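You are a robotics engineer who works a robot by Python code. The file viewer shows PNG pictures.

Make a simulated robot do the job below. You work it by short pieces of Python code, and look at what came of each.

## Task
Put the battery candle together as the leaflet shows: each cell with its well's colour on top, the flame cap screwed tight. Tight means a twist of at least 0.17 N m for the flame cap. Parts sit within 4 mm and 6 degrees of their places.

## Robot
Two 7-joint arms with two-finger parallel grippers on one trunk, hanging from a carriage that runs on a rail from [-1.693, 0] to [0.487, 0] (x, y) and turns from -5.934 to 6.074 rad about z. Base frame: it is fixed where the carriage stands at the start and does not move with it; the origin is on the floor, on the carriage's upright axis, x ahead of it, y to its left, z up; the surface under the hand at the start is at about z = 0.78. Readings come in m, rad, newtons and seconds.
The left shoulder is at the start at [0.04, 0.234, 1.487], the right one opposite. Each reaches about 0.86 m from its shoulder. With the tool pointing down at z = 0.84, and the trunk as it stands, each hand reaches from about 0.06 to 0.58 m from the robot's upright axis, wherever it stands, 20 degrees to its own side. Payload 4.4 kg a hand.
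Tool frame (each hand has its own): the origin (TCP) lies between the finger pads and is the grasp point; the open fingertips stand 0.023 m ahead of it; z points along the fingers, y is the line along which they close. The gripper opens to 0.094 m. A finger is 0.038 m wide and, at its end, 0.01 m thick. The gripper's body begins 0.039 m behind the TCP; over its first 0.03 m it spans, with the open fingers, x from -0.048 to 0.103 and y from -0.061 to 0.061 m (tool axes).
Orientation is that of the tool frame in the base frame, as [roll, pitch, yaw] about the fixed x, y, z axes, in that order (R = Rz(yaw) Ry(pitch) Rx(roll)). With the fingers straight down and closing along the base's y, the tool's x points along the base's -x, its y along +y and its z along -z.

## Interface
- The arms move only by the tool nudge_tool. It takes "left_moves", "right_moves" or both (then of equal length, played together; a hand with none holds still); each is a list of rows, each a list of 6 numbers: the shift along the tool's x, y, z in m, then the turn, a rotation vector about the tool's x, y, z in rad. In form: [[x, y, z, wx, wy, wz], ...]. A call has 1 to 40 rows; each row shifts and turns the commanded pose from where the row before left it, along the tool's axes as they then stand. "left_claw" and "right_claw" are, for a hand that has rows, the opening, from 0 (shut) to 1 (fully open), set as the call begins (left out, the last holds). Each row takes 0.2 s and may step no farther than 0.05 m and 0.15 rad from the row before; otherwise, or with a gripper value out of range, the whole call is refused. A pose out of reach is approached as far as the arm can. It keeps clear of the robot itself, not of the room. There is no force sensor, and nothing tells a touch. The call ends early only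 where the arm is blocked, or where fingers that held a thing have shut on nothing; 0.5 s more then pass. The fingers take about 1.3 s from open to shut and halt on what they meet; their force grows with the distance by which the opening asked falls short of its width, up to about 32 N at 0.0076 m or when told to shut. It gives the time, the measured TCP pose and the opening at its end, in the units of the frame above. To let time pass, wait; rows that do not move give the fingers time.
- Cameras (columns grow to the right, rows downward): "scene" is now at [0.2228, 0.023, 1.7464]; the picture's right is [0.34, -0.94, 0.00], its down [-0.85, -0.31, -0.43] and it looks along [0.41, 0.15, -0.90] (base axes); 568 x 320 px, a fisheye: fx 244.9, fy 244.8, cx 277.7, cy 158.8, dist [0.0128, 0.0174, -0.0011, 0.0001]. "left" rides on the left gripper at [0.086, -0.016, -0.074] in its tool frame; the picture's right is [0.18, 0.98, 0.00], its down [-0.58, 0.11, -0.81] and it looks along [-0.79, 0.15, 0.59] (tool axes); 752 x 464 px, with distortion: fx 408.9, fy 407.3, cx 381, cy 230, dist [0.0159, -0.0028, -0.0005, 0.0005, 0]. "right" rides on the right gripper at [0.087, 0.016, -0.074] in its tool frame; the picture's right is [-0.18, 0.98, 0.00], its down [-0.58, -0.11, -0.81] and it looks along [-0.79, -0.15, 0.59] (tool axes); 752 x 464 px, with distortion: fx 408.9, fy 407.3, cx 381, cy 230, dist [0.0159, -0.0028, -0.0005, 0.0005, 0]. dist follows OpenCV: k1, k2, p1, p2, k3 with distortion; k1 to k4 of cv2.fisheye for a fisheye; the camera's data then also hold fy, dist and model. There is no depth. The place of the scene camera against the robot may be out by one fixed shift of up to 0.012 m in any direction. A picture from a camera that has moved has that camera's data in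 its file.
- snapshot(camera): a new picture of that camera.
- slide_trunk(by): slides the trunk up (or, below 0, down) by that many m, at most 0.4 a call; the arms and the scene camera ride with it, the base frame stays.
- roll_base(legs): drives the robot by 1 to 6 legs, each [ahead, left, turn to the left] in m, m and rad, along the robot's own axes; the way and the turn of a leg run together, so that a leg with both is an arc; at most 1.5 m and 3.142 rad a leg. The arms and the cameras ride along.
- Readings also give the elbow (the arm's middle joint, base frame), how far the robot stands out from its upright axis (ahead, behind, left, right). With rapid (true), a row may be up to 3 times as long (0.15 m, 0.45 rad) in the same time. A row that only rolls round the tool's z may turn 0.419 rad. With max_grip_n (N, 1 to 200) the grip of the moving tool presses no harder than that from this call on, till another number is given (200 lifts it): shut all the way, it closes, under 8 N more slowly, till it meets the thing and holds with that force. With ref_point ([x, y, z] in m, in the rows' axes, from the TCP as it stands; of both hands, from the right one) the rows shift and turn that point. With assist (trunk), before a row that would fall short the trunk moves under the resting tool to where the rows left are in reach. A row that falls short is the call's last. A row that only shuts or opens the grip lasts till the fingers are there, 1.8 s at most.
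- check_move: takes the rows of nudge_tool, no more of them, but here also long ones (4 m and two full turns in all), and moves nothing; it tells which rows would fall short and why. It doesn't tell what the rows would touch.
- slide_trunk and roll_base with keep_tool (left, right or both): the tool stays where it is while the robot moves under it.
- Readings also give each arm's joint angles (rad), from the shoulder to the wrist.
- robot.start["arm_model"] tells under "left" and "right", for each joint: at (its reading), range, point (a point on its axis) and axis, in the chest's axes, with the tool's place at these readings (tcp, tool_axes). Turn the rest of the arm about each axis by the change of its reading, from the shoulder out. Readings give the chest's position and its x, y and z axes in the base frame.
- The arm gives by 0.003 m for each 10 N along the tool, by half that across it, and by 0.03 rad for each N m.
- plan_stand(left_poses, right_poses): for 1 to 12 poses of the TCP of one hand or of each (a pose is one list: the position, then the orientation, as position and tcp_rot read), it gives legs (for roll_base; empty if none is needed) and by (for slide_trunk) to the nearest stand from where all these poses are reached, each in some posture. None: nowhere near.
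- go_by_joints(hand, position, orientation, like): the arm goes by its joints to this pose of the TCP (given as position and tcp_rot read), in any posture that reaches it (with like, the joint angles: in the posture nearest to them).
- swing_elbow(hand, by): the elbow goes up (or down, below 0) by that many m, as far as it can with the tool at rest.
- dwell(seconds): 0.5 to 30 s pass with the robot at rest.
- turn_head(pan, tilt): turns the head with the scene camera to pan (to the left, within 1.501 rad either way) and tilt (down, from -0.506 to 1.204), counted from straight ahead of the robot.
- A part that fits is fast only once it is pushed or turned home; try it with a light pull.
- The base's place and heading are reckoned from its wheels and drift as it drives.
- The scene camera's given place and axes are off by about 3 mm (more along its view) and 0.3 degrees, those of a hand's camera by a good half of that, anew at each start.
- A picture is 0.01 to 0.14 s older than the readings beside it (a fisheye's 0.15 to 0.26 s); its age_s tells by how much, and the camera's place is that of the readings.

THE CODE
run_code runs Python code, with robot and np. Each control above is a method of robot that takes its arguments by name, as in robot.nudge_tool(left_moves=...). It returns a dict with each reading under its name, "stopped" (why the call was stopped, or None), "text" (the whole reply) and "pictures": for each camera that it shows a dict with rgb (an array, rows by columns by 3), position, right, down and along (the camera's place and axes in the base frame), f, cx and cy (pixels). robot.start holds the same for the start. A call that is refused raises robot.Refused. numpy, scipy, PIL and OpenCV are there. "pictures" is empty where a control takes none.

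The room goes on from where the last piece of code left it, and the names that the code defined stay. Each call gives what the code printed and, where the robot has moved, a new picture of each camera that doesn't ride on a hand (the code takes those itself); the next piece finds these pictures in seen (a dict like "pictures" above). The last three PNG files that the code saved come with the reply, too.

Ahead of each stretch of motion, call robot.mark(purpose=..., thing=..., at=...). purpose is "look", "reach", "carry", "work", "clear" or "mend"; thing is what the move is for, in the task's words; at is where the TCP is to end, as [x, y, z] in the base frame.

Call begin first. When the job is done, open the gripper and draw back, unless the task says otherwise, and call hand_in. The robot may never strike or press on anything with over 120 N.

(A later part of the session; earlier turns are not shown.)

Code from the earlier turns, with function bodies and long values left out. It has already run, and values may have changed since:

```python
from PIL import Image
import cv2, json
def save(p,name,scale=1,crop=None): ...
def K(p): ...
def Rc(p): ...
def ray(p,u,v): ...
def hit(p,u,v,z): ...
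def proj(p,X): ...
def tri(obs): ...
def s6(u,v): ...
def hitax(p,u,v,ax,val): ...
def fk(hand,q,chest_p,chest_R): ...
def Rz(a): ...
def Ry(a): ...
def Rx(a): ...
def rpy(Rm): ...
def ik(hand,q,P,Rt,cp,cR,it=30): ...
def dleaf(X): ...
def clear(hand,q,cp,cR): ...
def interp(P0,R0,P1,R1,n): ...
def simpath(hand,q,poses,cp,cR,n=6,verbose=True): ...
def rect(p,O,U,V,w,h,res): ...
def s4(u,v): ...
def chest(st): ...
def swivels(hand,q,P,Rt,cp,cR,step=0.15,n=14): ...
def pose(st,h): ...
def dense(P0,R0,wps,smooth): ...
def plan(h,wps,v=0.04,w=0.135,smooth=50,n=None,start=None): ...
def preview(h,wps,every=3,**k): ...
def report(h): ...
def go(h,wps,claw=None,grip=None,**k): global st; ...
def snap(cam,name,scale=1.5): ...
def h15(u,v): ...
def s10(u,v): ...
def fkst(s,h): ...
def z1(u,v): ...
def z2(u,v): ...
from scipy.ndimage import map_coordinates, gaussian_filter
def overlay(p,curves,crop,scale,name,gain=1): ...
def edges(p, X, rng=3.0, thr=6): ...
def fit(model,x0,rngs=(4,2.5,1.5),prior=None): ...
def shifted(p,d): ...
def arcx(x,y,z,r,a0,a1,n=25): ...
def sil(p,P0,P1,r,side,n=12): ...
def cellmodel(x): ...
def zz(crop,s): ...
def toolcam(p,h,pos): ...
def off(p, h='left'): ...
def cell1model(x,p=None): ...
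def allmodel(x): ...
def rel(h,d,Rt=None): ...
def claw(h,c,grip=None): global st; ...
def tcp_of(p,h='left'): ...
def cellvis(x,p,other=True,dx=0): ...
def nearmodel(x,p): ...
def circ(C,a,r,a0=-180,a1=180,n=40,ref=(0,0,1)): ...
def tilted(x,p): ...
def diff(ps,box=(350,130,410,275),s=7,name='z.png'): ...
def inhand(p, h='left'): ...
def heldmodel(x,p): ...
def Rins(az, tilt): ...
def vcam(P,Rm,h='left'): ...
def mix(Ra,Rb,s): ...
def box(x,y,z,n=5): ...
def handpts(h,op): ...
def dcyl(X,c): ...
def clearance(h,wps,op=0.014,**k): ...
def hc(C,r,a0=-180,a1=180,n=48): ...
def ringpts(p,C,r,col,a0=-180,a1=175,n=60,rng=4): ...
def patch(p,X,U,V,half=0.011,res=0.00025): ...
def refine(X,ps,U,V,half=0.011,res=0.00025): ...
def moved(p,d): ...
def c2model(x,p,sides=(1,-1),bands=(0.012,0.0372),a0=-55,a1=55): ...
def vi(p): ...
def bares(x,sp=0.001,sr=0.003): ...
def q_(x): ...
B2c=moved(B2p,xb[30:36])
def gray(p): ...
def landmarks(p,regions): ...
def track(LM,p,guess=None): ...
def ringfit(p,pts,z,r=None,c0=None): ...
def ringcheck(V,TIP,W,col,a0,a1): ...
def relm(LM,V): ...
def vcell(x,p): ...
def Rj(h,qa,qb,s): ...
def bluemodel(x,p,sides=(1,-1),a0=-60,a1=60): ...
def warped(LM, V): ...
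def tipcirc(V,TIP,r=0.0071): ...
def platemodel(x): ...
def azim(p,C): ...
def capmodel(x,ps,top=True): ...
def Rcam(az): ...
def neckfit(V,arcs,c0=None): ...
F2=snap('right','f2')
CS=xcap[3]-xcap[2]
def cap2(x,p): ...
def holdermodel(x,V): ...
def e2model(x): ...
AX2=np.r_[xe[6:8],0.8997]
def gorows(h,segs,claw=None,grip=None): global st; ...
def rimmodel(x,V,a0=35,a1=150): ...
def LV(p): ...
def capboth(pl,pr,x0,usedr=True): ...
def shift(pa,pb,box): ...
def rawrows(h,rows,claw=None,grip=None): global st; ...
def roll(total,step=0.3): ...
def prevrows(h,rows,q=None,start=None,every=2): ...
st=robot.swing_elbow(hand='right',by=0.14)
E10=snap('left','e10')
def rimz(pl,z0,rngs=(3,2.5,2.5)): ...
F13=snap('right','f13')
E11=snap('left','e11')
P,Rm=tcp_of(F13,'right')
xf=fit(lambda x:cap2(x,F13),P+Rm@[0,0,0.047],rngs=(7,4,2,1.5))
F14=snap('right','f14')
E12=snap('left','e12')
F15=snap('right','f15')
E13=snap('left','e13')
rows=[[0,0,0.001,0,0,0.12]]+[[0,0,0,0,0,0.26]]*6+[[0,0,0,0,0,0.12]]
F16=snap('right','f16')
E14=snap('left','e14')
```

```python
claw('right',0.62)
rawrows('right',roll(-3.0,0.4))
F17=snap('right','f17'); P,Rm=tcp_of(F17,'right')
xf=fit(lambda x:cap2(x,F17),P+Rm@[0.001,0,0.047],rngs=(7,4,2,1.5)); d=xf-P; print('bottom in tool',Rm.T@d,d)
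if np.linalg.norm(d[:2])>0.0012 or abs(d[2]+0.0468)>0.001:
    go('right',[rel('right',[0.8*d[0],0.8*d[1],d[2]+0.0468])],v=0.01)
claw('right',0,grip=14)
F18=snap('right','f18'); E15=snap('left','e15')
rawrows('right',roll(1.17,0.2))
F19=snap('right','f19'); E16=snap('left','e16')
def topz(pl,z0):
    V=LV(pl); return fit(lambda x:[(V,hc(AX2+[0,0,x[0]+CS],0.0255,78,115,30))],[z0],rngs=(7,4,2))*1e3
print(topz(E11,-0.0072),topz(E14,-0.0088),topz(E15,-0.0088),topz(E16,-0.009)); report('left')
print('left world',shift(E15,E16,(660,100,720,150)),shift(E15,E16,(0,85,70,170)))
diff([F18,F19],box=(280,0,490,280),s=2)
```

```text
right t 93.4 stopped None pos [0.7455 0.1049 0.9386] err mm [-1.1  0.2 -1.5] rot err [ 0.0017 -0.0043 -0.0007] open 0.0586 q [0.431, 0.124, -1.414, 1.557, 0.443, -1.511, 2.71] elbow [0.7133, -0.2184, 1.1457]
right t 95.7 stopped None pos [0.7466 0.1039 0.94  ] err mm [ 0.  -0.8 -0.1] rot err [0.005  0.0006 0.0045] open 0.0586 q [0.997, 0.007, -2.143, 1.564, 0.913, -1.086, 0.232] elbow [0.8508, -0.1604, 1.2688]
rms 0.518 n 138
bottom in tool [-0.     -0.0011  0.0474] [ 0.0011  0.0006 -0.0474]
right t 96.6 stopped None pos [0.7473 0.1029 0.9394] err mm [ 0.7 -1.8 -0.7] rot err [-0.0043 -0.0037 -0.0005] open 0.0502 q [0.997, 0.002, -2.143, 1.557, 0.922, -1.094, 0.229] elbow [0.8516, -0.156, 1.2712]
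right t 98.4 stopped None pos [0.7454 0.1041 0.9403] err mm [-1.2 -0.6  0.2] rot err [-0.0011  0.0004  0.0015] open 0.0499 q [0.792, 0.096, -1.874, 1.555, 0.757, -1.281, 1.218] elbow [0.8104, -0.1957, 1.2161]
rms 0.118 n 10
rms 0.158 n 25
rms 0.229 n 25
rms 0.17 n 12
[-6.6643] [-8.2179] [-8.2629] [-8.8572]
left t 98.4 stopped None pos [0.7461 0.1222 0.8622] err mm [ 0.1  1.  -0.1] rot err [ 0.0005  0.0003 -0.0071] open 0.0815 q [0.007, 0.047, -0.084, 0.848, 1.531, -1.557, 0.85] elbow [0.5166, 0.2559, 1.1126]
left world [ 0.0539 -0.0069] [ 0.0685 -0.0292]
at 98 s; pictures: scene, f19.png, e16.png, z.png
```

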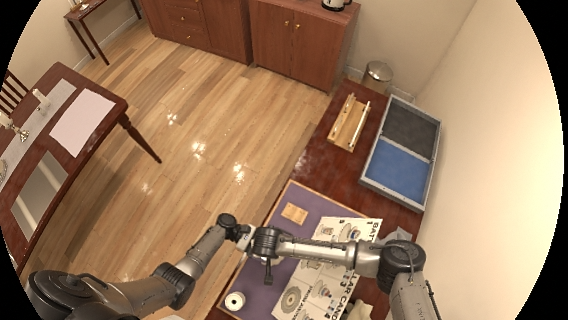

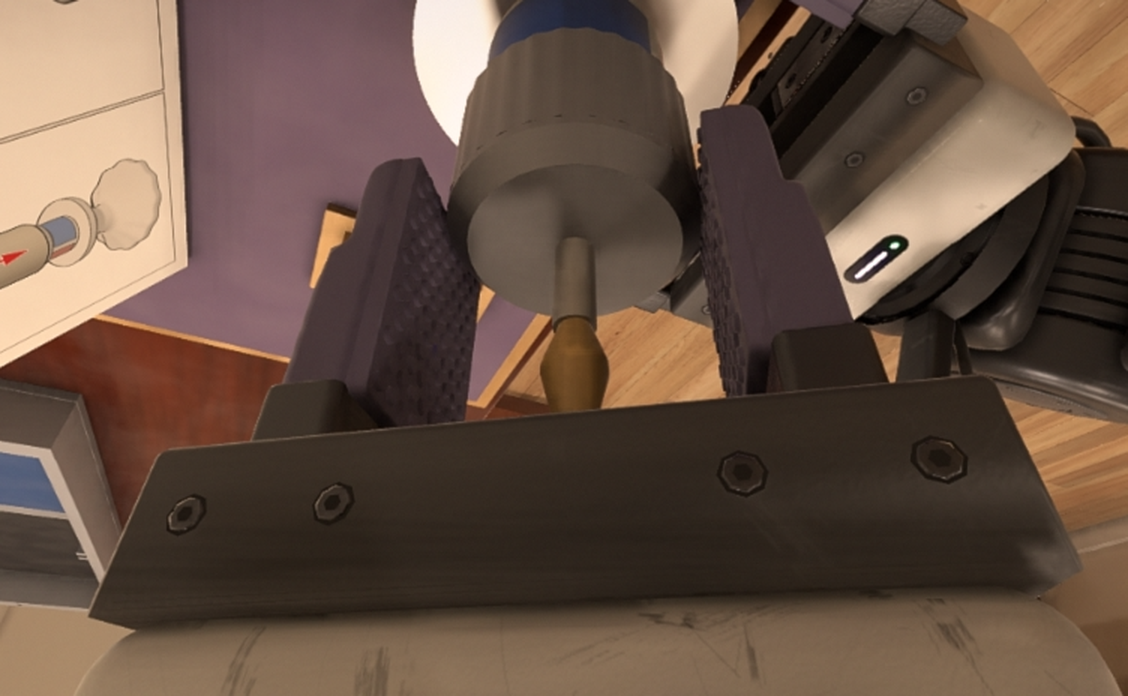

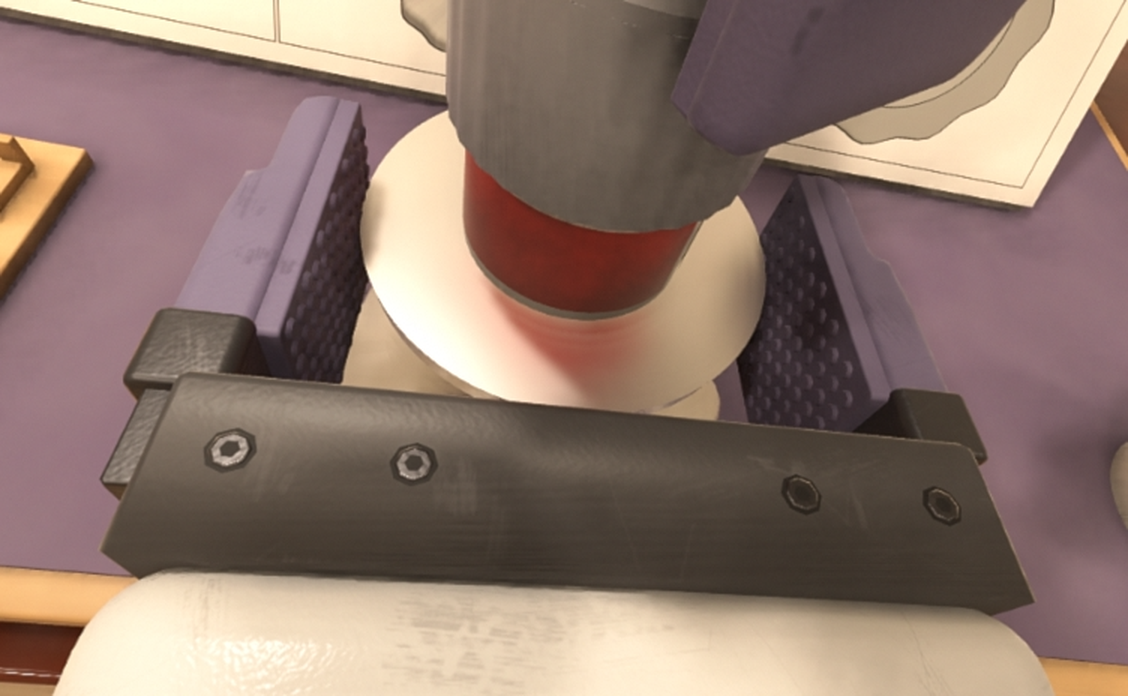

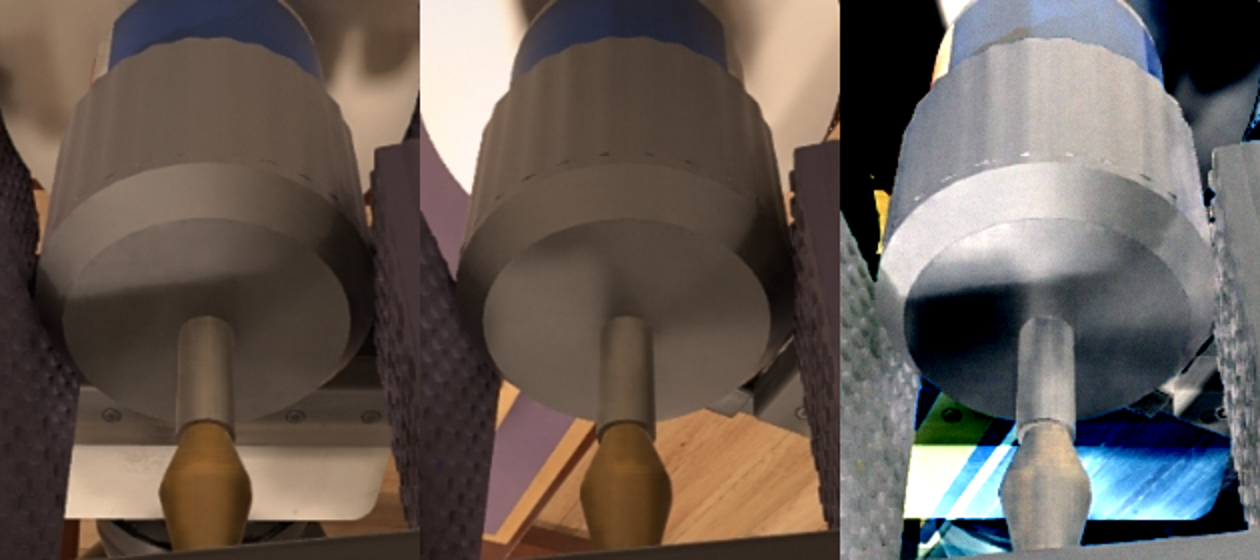

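```python
rows=[[0,0,0.0008,0,0,0.1]]+[[0,0,0,0,0,0.2]]*4+[[0,0,0,0,0,0.1]]
rawrows('right',rows)
F20=snap('right','f20'); E17=snap('left','e17')
print(topz(E17,-0.0092)); report('left')
print('left world',shift(E16,E17,(660,100,720,150)),shift(E16,E17,(0,85,70,170)))
def unwrapR(p):
    P,Rm=tcp_of(p,'right'); xf=fit(lambda x:cap2(x,p),P+Rm@[0.001,0,0.047],rngs=(7,4,2,1.5)); a0=np.arctan2(Rm[1,0],Rm[0,0])
    A,Z=np.meshgrid(a0+np.radians(np.arange(-70,50,0.1)),np.arange(-0.004,0.036,0.00015))
    uv=proj(p,np.c_[xf[0]+0.0254*np.cos(A.ravel()),xf[1]+0.0254*np.sin(A.ravel()),xf[2]+Z.ravel()]).reshape(*A.shape,2).astype(np.float32)
    g=cv2.remap(gray(p).astype(np.float32),uv[...,0],uv[...,1],cv2.INTER_CUBIC); g=g/(gaussian_filter(g,25)+1)
    return np.clip(128+(g-1)*700,0,255).astype(np.uint8)
Image.fromarray(np.vstack([unwrapR(p) for p in (F18,F19,F20)])).save('z.png')
```

```text
right t 99.9 stopped None pos [0.7461 0.1047 0.9379] err mm [-0.5 -0.  -1.4] rot err [-0.0006  0.0002 -0.0007] open 0.0499 q [0.609, 0.129, -1.641, 1.553, 0.607, -1.412, 2.051] elbow [0.7654, -0.2132, 1.1797]
numpy/_core/fromnumeric.py:3860: RuntimeWarning: Mean of empty slice.
  return _methods._mean(a, axis=axis, dtype=dtype,
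numpy/_core/_methods.py:144: RuntimeWarning: invalid value encountered in scalar divide
  ret = ret.dtype.type(ret / rcount)
rms nan n 0
[-9.2]
left t 99.9 stopped None pos [0.7461 0.1222 0.8622] err mm [ 0.1  1.  -0.1] rot err [ 0.0005  0.0003 -0.0071] open 0.0815 q [0.005, 0.047, -0.084, 0.852, 1.531, -1.555, 0.853] elbow [0.5158, 0.2594, 1.1122]
left world [0.1018 0.0705] [ 0.0115 -0.0618]
rms 0.47 n 137
rms 0.46 n 135
rms 0.47 n 140
at 100 s; pictures: scene, f20.png, e17.png, z.png
```

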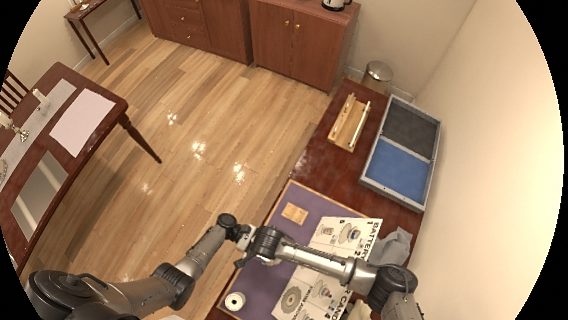

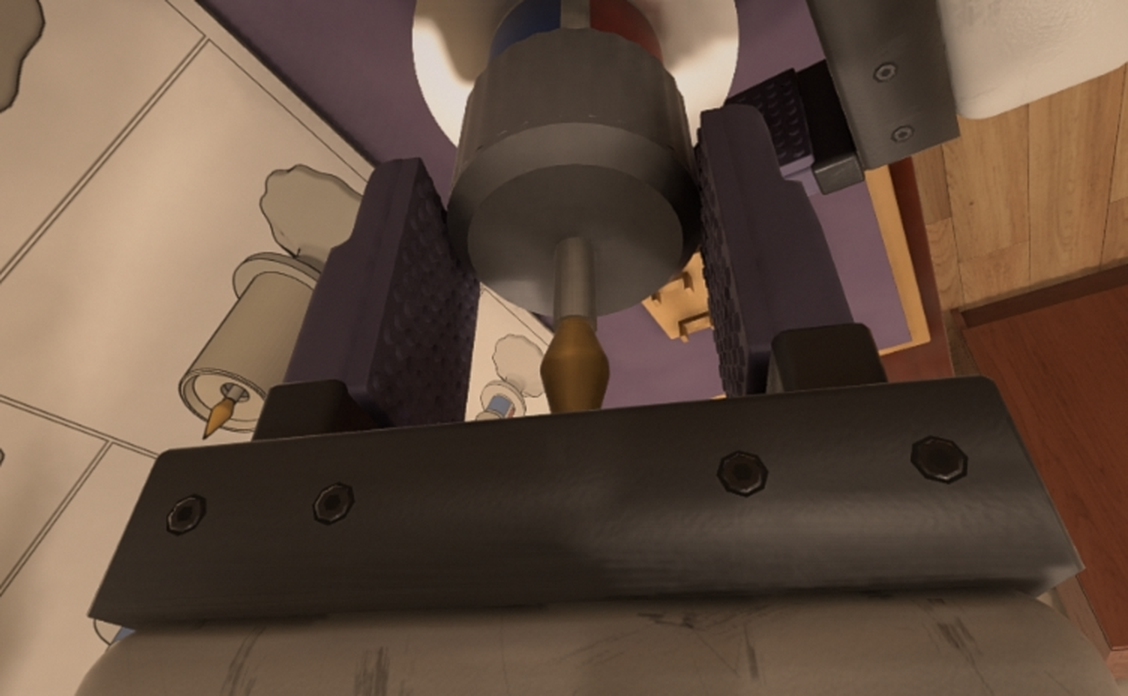

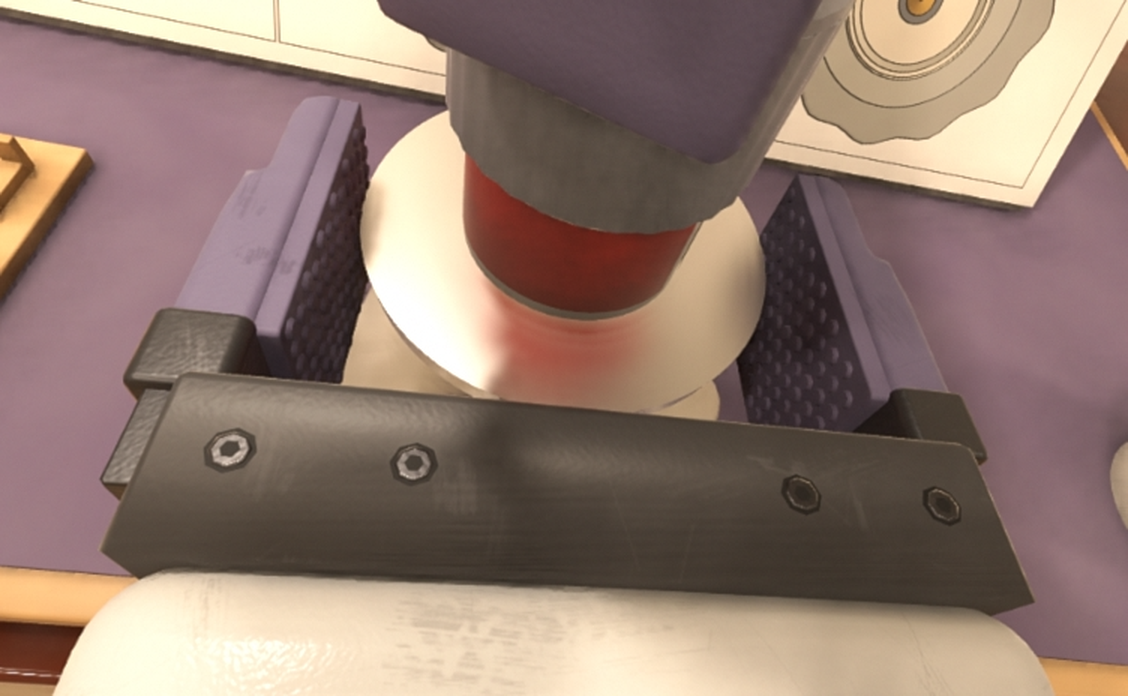

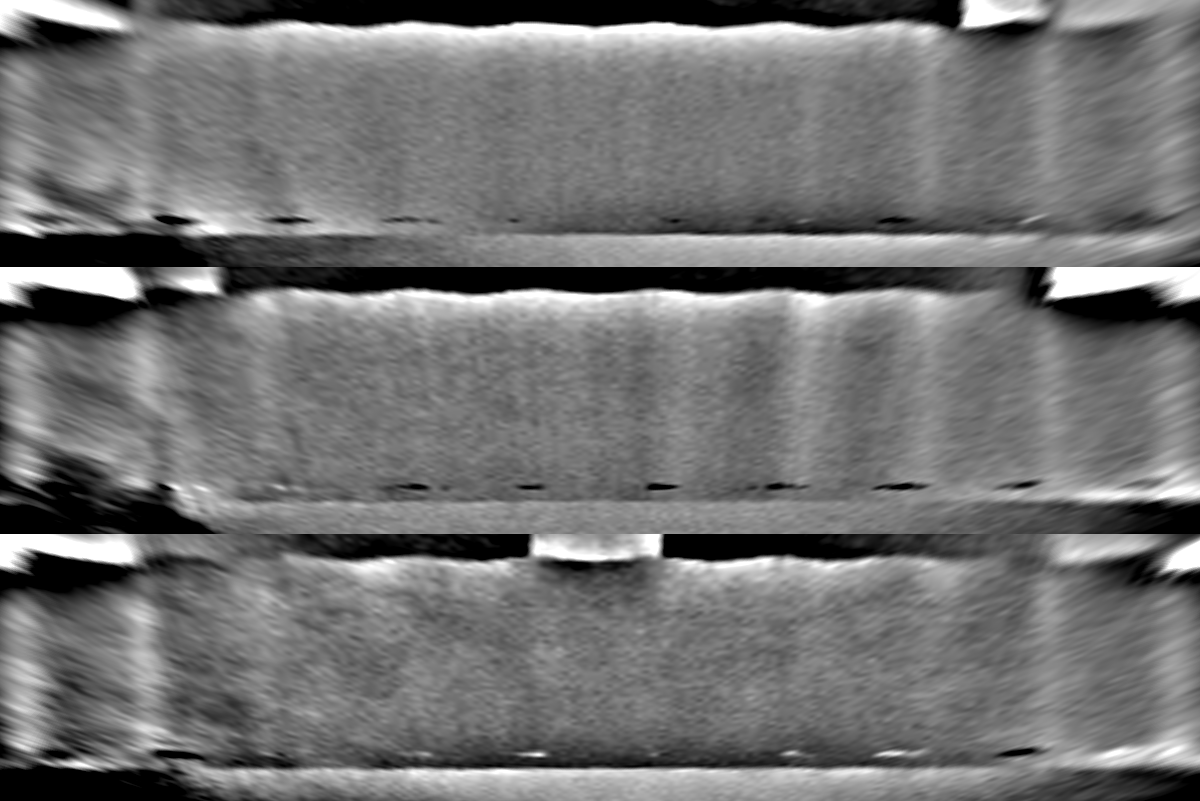

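```python
print(rimz(E16,-0.0094,(2.5,2,2)),rimz(E17,-0.0098,(2.5,2,2)))
rows=roll(0.75,0.2)
prevrows('right',rows,every=7)
rawrows('right',rows)
F21=snap('right','f21'); E18=snap('left','e18')
print(topz(E18,-0.0095),rimz(E18,-0.010,(2.5,2,2))); report('left')
print('left world',shift(E17,E18,(660,100,720,150)),shift(E17,E18,(0,85,70,170)))
Image.fromarray(np.vstack([unwrapR(p) for p in (F19,F20,F21)])).save('z.png')
```

```text
rms 0.681 n 88
rms 0.478 n 87
[ 0.016  -9.7091] [-0.0177 -9.9176]
0 e0.000 leaf 0.088 [ 0.761 -0.214  1.175] [ 0.59  0.13 -1.61  1.55  0.59 -1.42  2.13]
4 e0.000 leaf 0.071 [ 0.722 -0.217  1.152] [ 0.46  0.13 -1.44  1.55  0.47 -1.5   2.65]
right t 101.3 stopped None pos [0.7465 0.1049 0.9376] err mm [-0.1  0.2 -1.7] rot err [ 0.0016 -0.001  -0.0047] open 0.0499 q [0.456, 0.124, -1.445, 1.55, 0.469, -1.496, 2.656] elbow [0.7235, -0.2185, 1.1523]
rms 0.114 n 30
rms 0.578 n 88
[-9.5732] [  0.0032 -10.1412]
left t 101.3 stopped None pos [0.7461 0.122  0.8623] err mm [0.1 0.8 0. ] rot err [ 0.0016 -0.0004 -0.003 ] open 0.0815 q [0.007, 0.045, -0.084, 0.846, 1.529, -1.555, 0.85] elbow [0.5157, 0.2567, 1.112]
left world [-0.0141 -0.1728] [0.1103 0.7557]
rms 0.46 n 135
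rms 0.47 n 140
rms 0.448 n 150
at 101 s; pictures: scene, f21.png, e18.png, z.png
```

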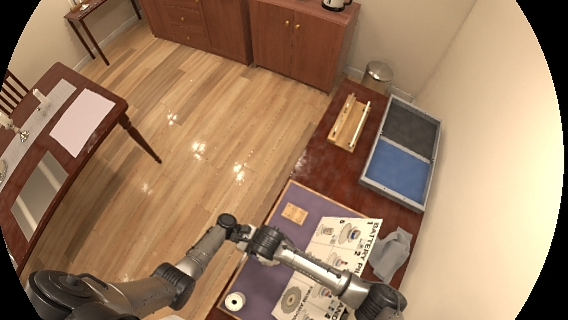

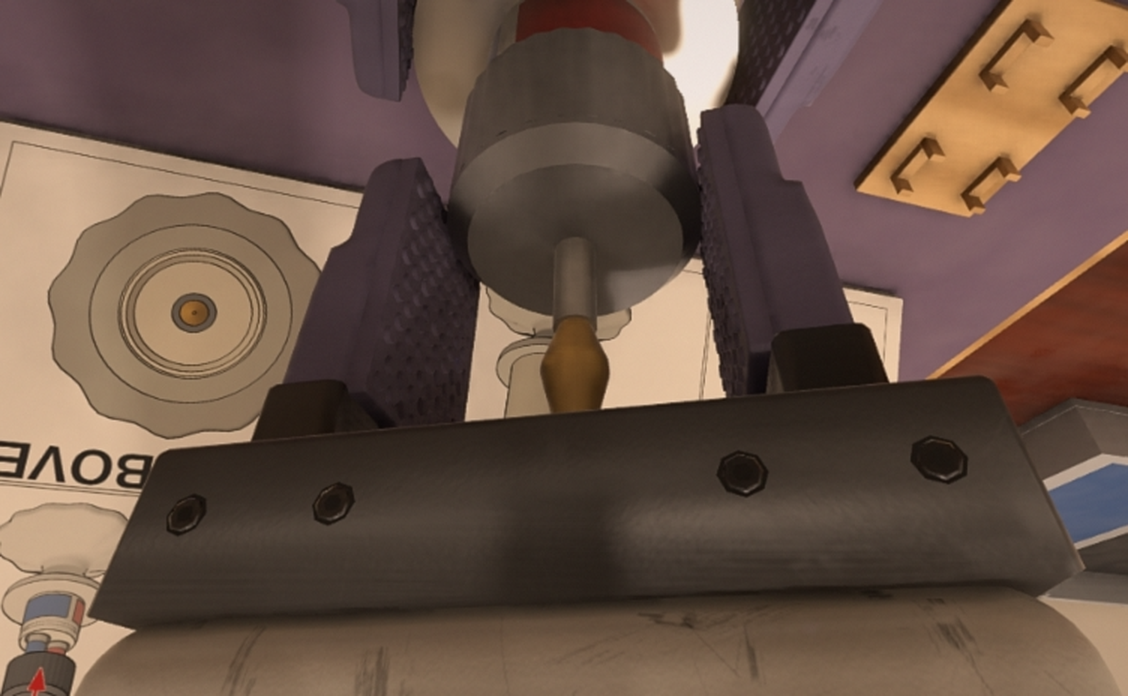

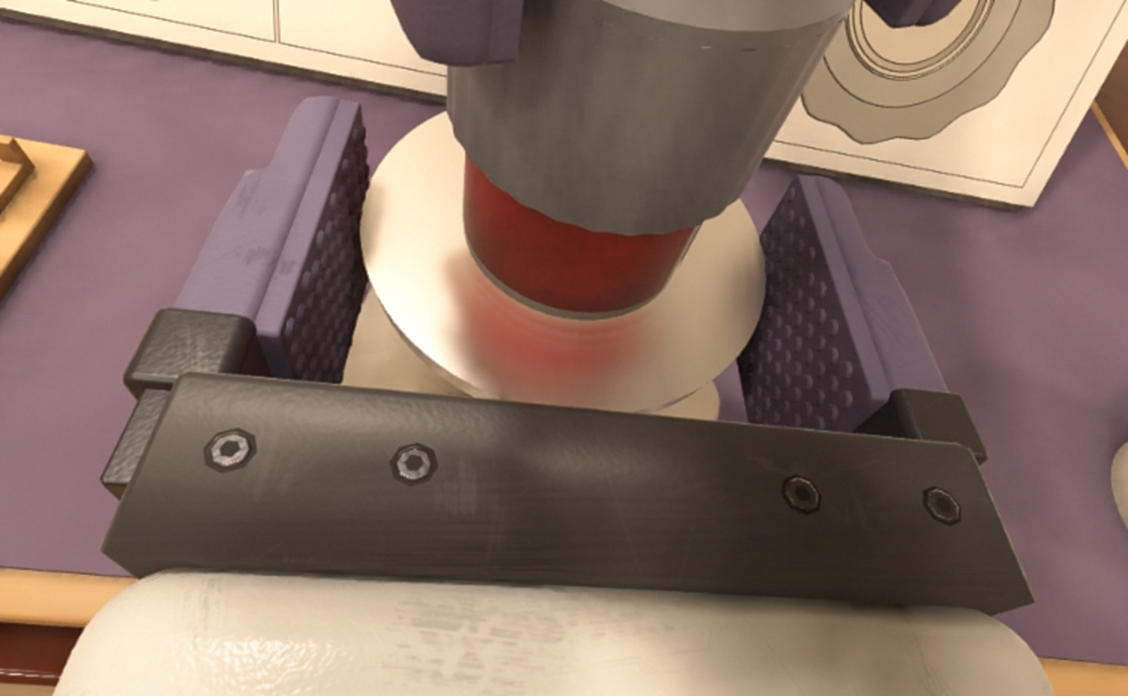

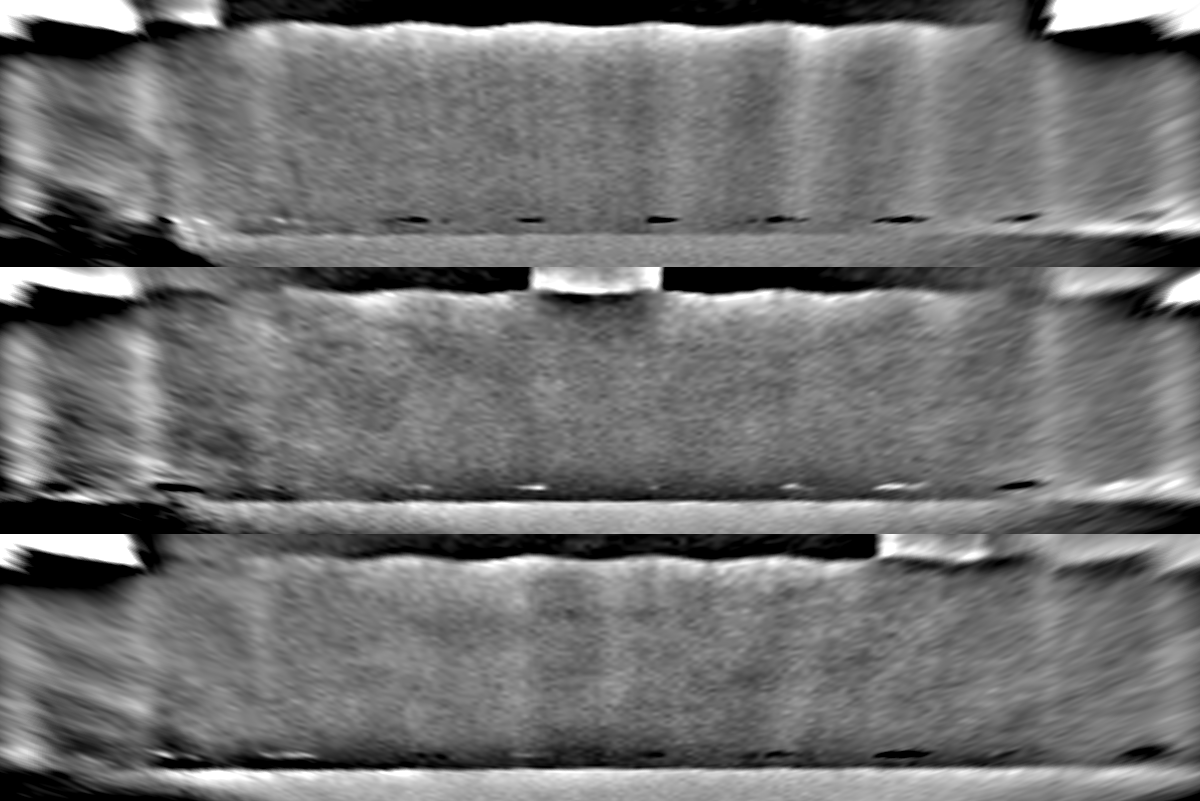

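```python
claw('right',0.62)
rows=roll(-2.9,0.4); rows=[[0,0,0.0012,0,0,-0.13]]+roll(-2.8,0.4)
rawrows('right',rows)
F22=snap('right','f22'); P,Rm=tcp_of(F22,'right')
xf=fit(lambda x:cap2(x,F22),P+Rm@[0.001,0,0.047],rngs=(7,4,2,1.5)); d=xf-P; print('bottom in tool',Rm.T@d,d)
if np.linalg.norm(d[:2])>0.0018 or abs(d[2]+0.0468)>0.0012:
    go('right',[rel('right',[0.8*d[0],0.8*d[1],d[2]+0.0468])],v=0.01)
claw('right',0,grip=14)
F23=snap('right','f23'); E19=snap('left','e19')
rawrows('right',roll(1.15,0.2))
F24=snap('right','f24'); E20=snap('left','e20')
print(topz(E19,-0.0095),topz(E20,-0.010),rimz(E20,-0.0105,(2.5,2,2))); report('left')
print('left world',shift(E19,E20,(660,100,720,150)),shift(E19,E20,(0,85,70,170)))
Image.fromarray(np.vstack([unwrapR(p) for p in (F23,F24)])).save('z.png')
```

```text
right t 102.1 stopped None pos [0.7457 0.1033 0.94  ] err mm [-0.9 -1.4  0.7] rot err [0.002  0.0005 0.0033] open 0.058 q [0.457, 0.129, -1.447, 1.557, 0.471, -1.497, 2.653] elbow [0.7243, -0.2172, 1.1532]
right t 104.3 stopped None pos [0.746  0.1025 0.9382] err mm [-0.6 -2.2  0.1] rot err [ 0.0019 -0.0032  0.0055] open 0.058 q [0.997, -0.002, -2.155, 1.552, 0.916, -1.077, 0.222] elbow [0.8498, -0.1574, 1.2719]
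rms 0.432 n 146
bottom in tool [-0.0004 -0.0003  0.0463] [ 0.0004  0.0006 -0.0463]
right t 105.5 stopped None pos [0.7459 0.1043 0.9372] err mm [-0.7 -0.4 -0.9] rot err [ 0.0011 -0.0003  0.0075] open 0.0503 q [0.998, -0.002, -2.152, 1.546, 0.925, -1.079, 0.215] elbow [0.8498, -0.1574, 1.2719]
right t 107.3 stopped None pos [0.7466 0.1039 0.9388] err mm [ 0.  -0.8  0.7] rot err [-0.0036  0.0035  0.0085] open 0.0504 q [0.806, 0.093, -1.892, 1.555, 0.773, -1.269, 1.19] elbow [0.8132, -0.1917, 1.2212]
rms 0.221 n 30
rms 0.17 n 18
rms 0.565 n 88
[-9.6579] [-9.9129] [ -0.0244 -10.4868]
left t 107.3 stopped None pos [0.7462 0.1221 0.8622] err mm [ 0.2  0.9 -0.1] rot err [ 0.0025  0.0005 -0.0101] open 0.0815 q [0.009, 0.047, -0.086, 0.85, 1.529, -1.559, 0.853] elbow [0.5144, 0.2598, 1.1147]
left world [-1.3077 -1.0618] [-1.1672  0.9102]
rms 0.409 n 138
rms 0.48 n 126
at 107 s; pictures: scene, f24.png, e20.png, z.png
```

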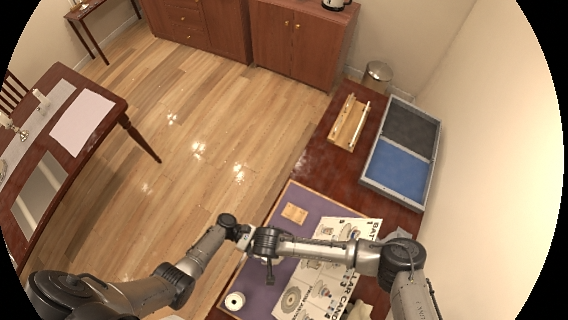

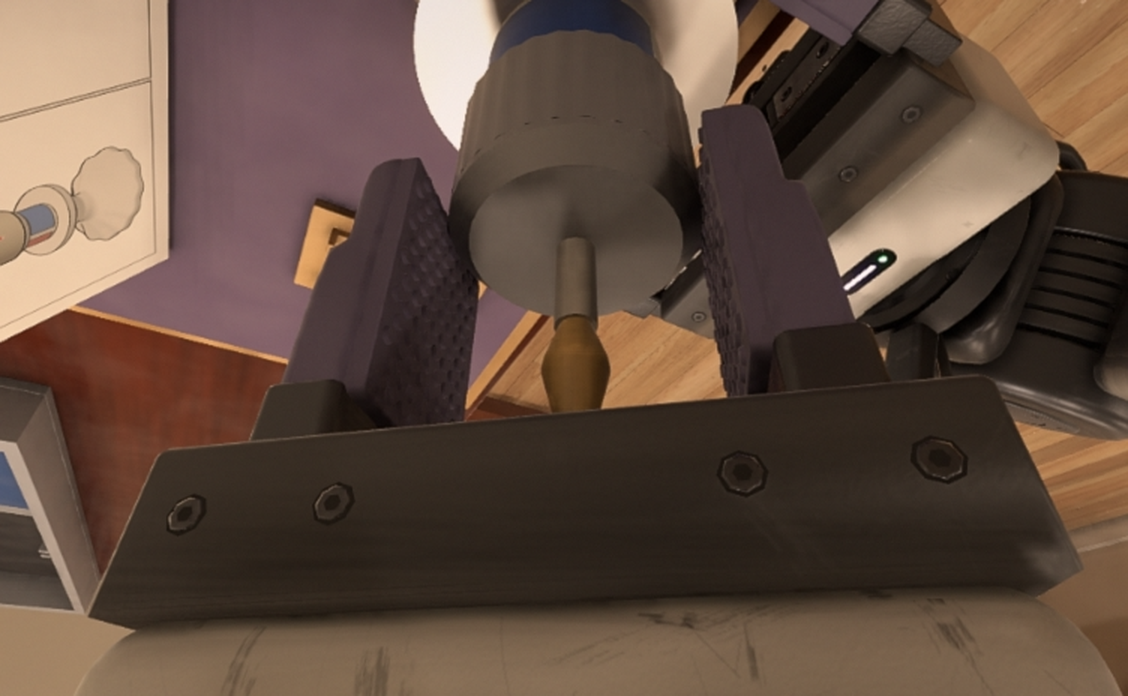

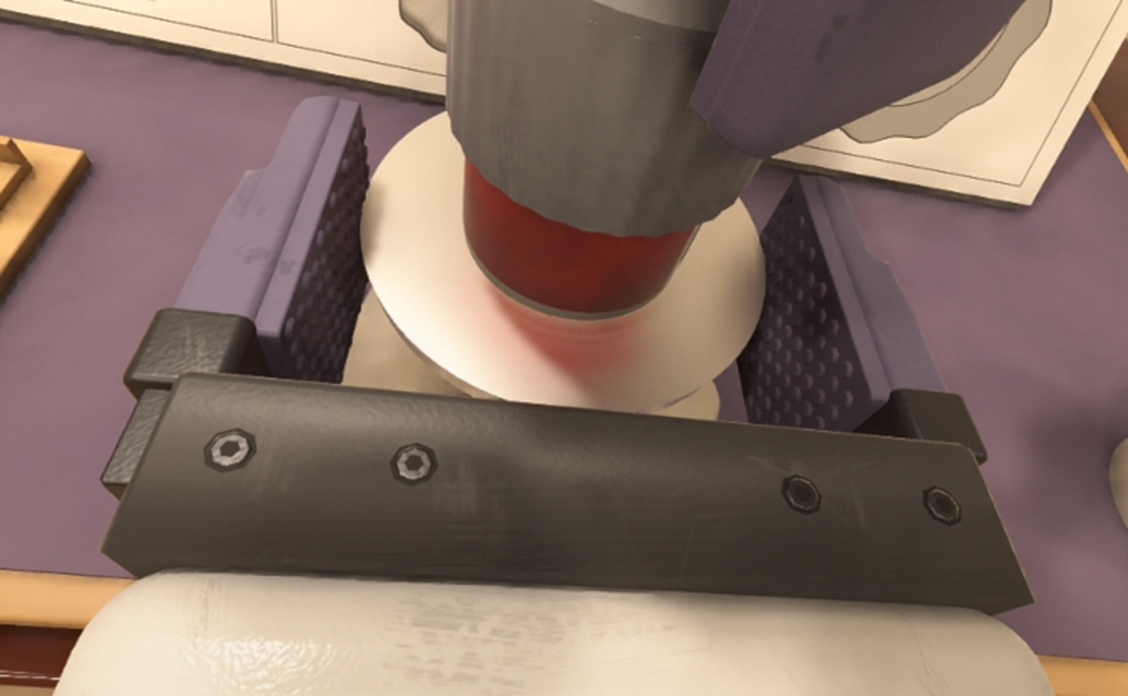

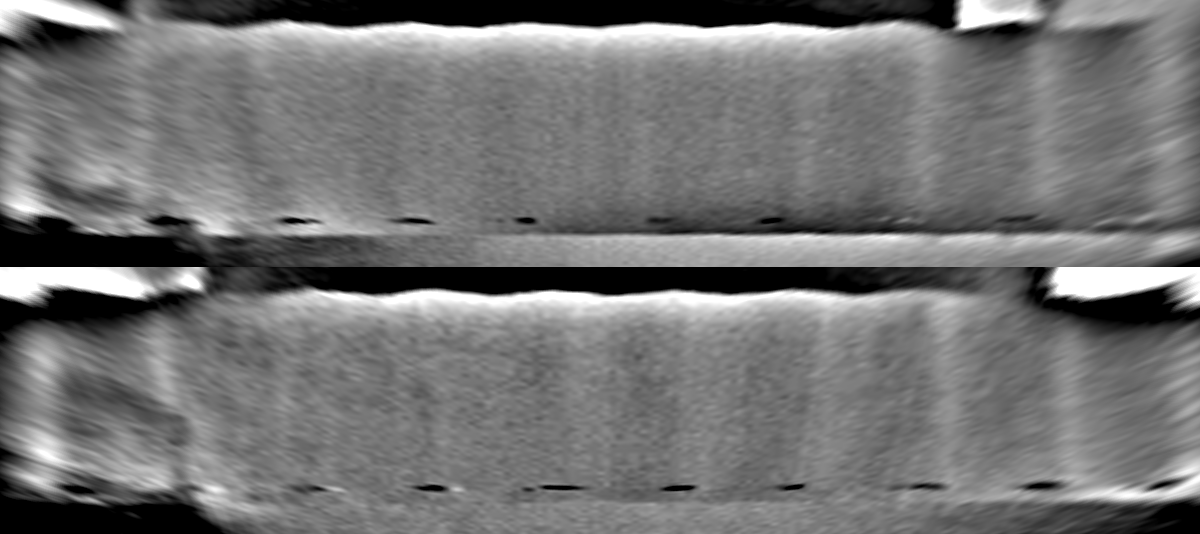

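```python
rawrows('right',[[0]*6]+roll(0.31,0.1),claw=0,grip=22)
F25=snap('right','f25'); E21=snap('left','e21')
print(rimz(E21,-0.0105,(2.5,2,2))); report('left')
print('left world',shift(E19,E21,(660,100,720,150)),shift(E19,E21,(0,85,70,170)))
def unwrapL(p):
    V=LV(p); A,Z=np.meshgrid(np.radians(np.arange(25,145,0.1)),np.arange(-0.004,0.012,0.00015))
    uv=proj(V,np.c_[AX2[0]+0.0254*np.cos(A.ravel()),AX2[1]+0.0254*np.sin(A.ravel()),AX2[2]-0.0105+Z.ravel()]).reshape(*A.shape,2).astype(np.float32)
    g=cv2.remap(gray(p).astype(np.float32),uv[...,0],uv[...,1],cv2.INTER_CUBIC); g=g/(gaussian_filter(g,25)+1)
    return np.clip(128+(g-1)*700,0,255).astype(np.uint8)
Image.fromarray(np.vstack([unwrapR(p) for p in (F24,F25)]+[unwrapL(p) for p in (E19,E20,E21)])).save('z.png')
```

```text
right t 108.7 stopped None pos [0.7473 0.1053 0.9391] err mm [0.7 0.6 1. ] rot err [0.0017 0.0028 0.0125] open 0.0504 q [0.752, 0.106, -1.822, 1.552, 0.73, -1.307, 1.445] elbow [0.8028, -0.1976, 1.2075]
rms 0.57 n 88
[ -0.0126 -10.4797]
left t 108.7 stopped None pos [0.7462 0.1221 0.8622] err mm [ 0.2  0.9 -0.1] rot err [ 0.0005  0.0004 -0.0101] open 0.0815 q [0.009, 0.047, -0.086, 0.846, 1.529, -1.559, 0.85] elbow [0.5184, 0.2574, 1.1154]
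left world [-1.3792 -1.0992] [-1.228   1.0175]
rms 0.48 n 126
rms 0.458 n 130
at 109 s; pictures: scene, f25.png, e21.png, z.png
```

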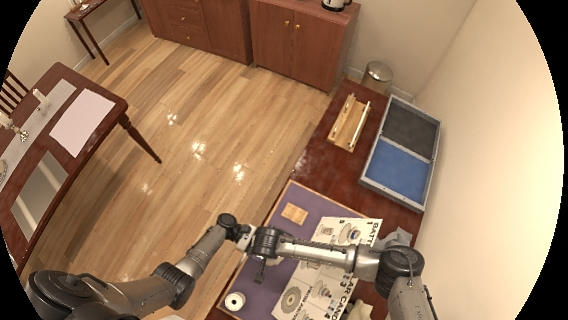

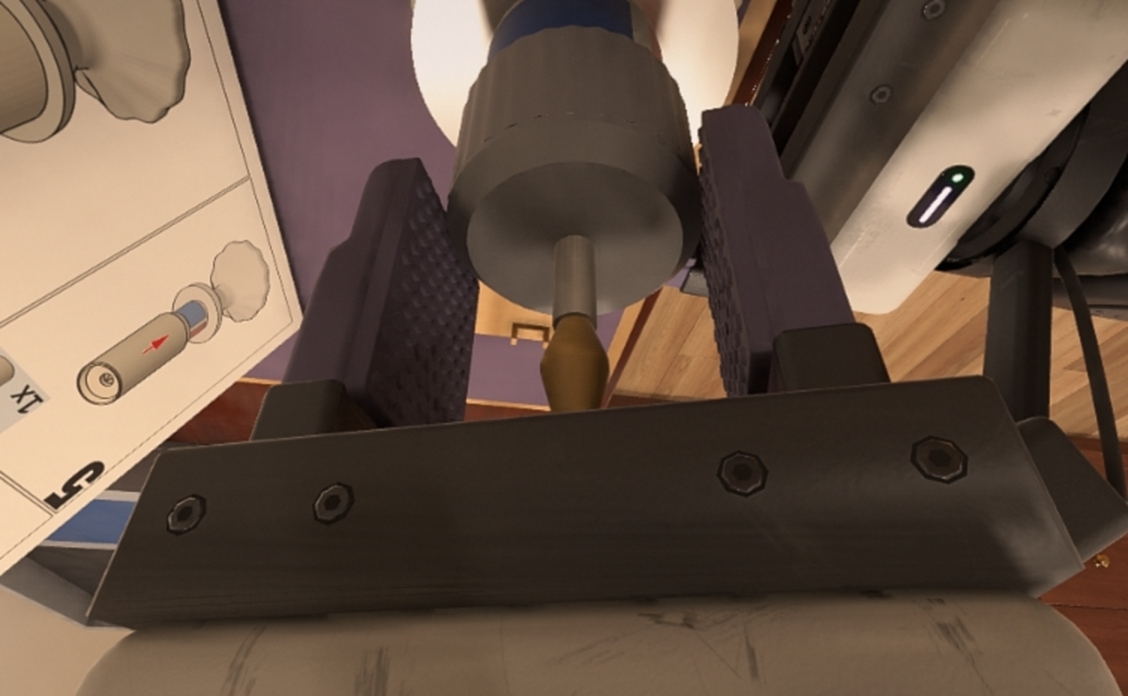

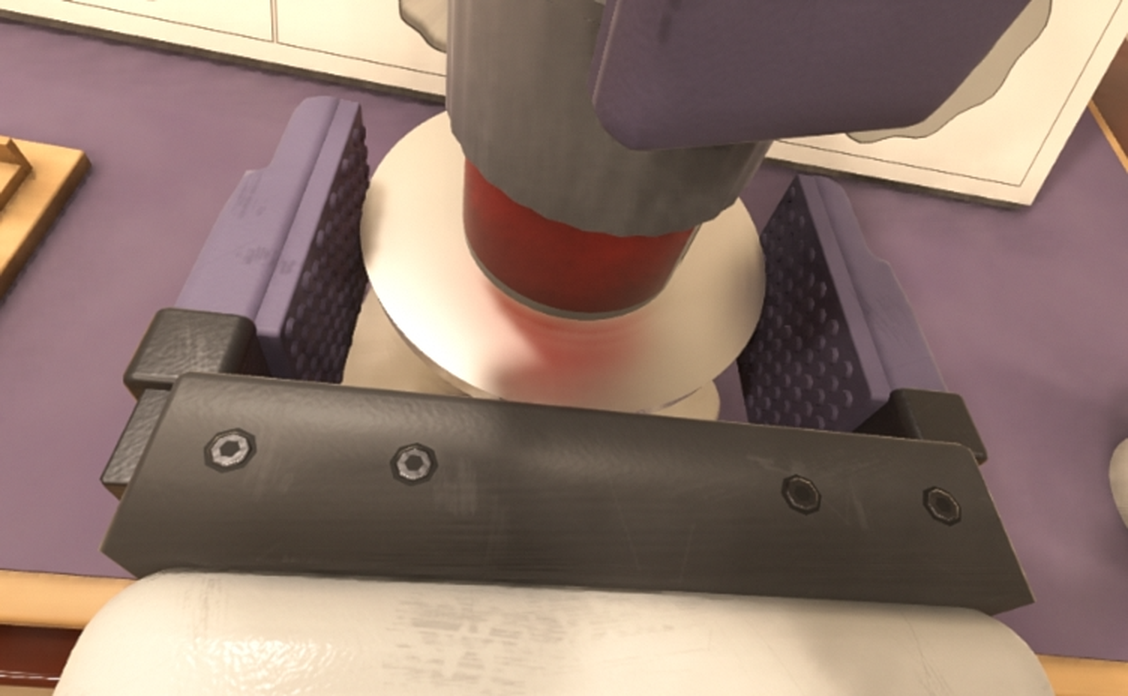

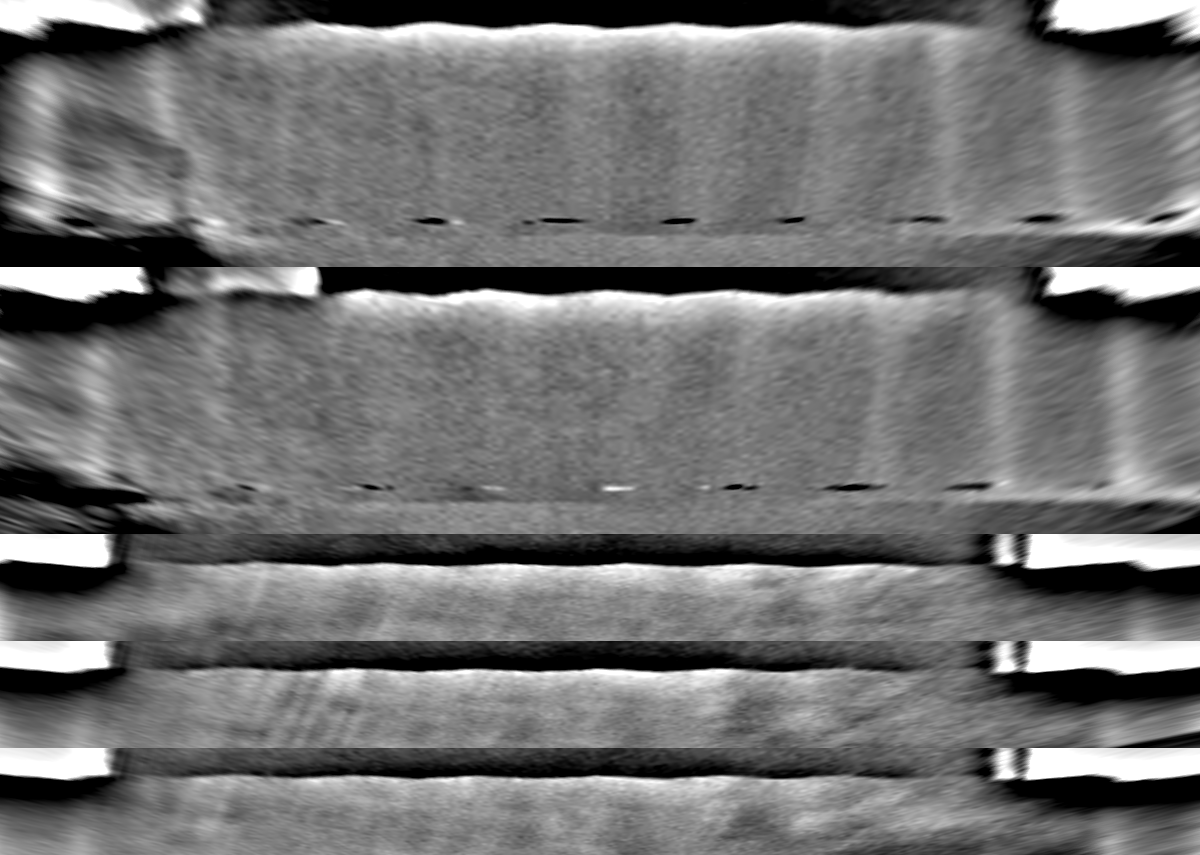

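```python
robot.mark(purpose='clear',thing='flame cap',at=[0.746,0.105,0.99])
claw('right',0.85)
F26=snap('right','f26'); E22=snap('left','e22')
def relrot(pa,pb,polys):
    g=gray(pa); m=np.zeros(g.shape,np.uint8)
    for poly in polys: cv2.fillPoly(m,[np.int32(np.array(poly)/1.5)],255)
    U=cv2.goodFeaturesToTrack(g,80,0.03,6,mask=m); U1,ok,_=cv2.calcOpticalFlowPyrLK(g,gray(pb),U,None,winSize=(15,15),maxLevel=2); ok=ok.ravel()>0
    return np.median((U1-U).reshape(-1,2)[ok],0)
print('leaflet flow px',relrot(F25,F26,[[(10,10),(200,10),(270,330),(100,480),(10,480)]]),'left hand flow',relrot(F25,F26,[[(850,10),(1100,10),(1000,260),(860,260)]]))
Image.fromarray(np.vstack([unwrapR(p) for p in (F25,F26)]+[unwrapL(p) for p in (E21,E22)])).save('z.png')
print(rimz(E22,-0.0105,(2.5,2,2)))
def sleevemodel(x,ps):
    cx,cy,z0,z1,r=x; out=[]
    for p in ps:
        a=azim(p,[cx,cy]); out+=[(p,hc([cx,cy,z0],r,a-80,a+80)),(p,hc([cx,cy,z1],r-0.001))]+[(p,sil(p,[cx,cy,z0+0.003],[cx,cy,z1-0.003],r,s)) for s in (1,-1)]
    return out
xs0=[0.521,0.1214,0.7924,0.872,0.0315]
ims=[]
for p,crop in ((F13,(600,30,752,260)),(B2c,(600,234,752,464)),(F2,(0,0,152,230))):
    overlay(p,[X for _,X in sleevemodel(xs0,[p])],crop,3,'t.png'); ims.append(np.array(Image.open('t.png')))
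Image.fromarray(np.hstack(ims)).save('t.png')
```

```text
right t 109.6 stopped None pos [0.746  0.1044 0.9382] err mm [-0.6 -0.3  0.1] rot err [-0.0013  0.0017  0.0035] open 0.0802 q [0.747, 0.108, -1.82, 1.552, 0.726, -1.307, 1.454] elbow [0.8045, -0.2019, 1.2074]
leaflet flow px [8.1532 5.2303] left hand flow [-37.2818  19.7175]
rms 0.458 n 130
rms 0.458 n 141
rms 0.461 n 58
[  0.1581 -10.392 ]
at 110 s; pictures: scene, e22.png, z.png, t.png
```

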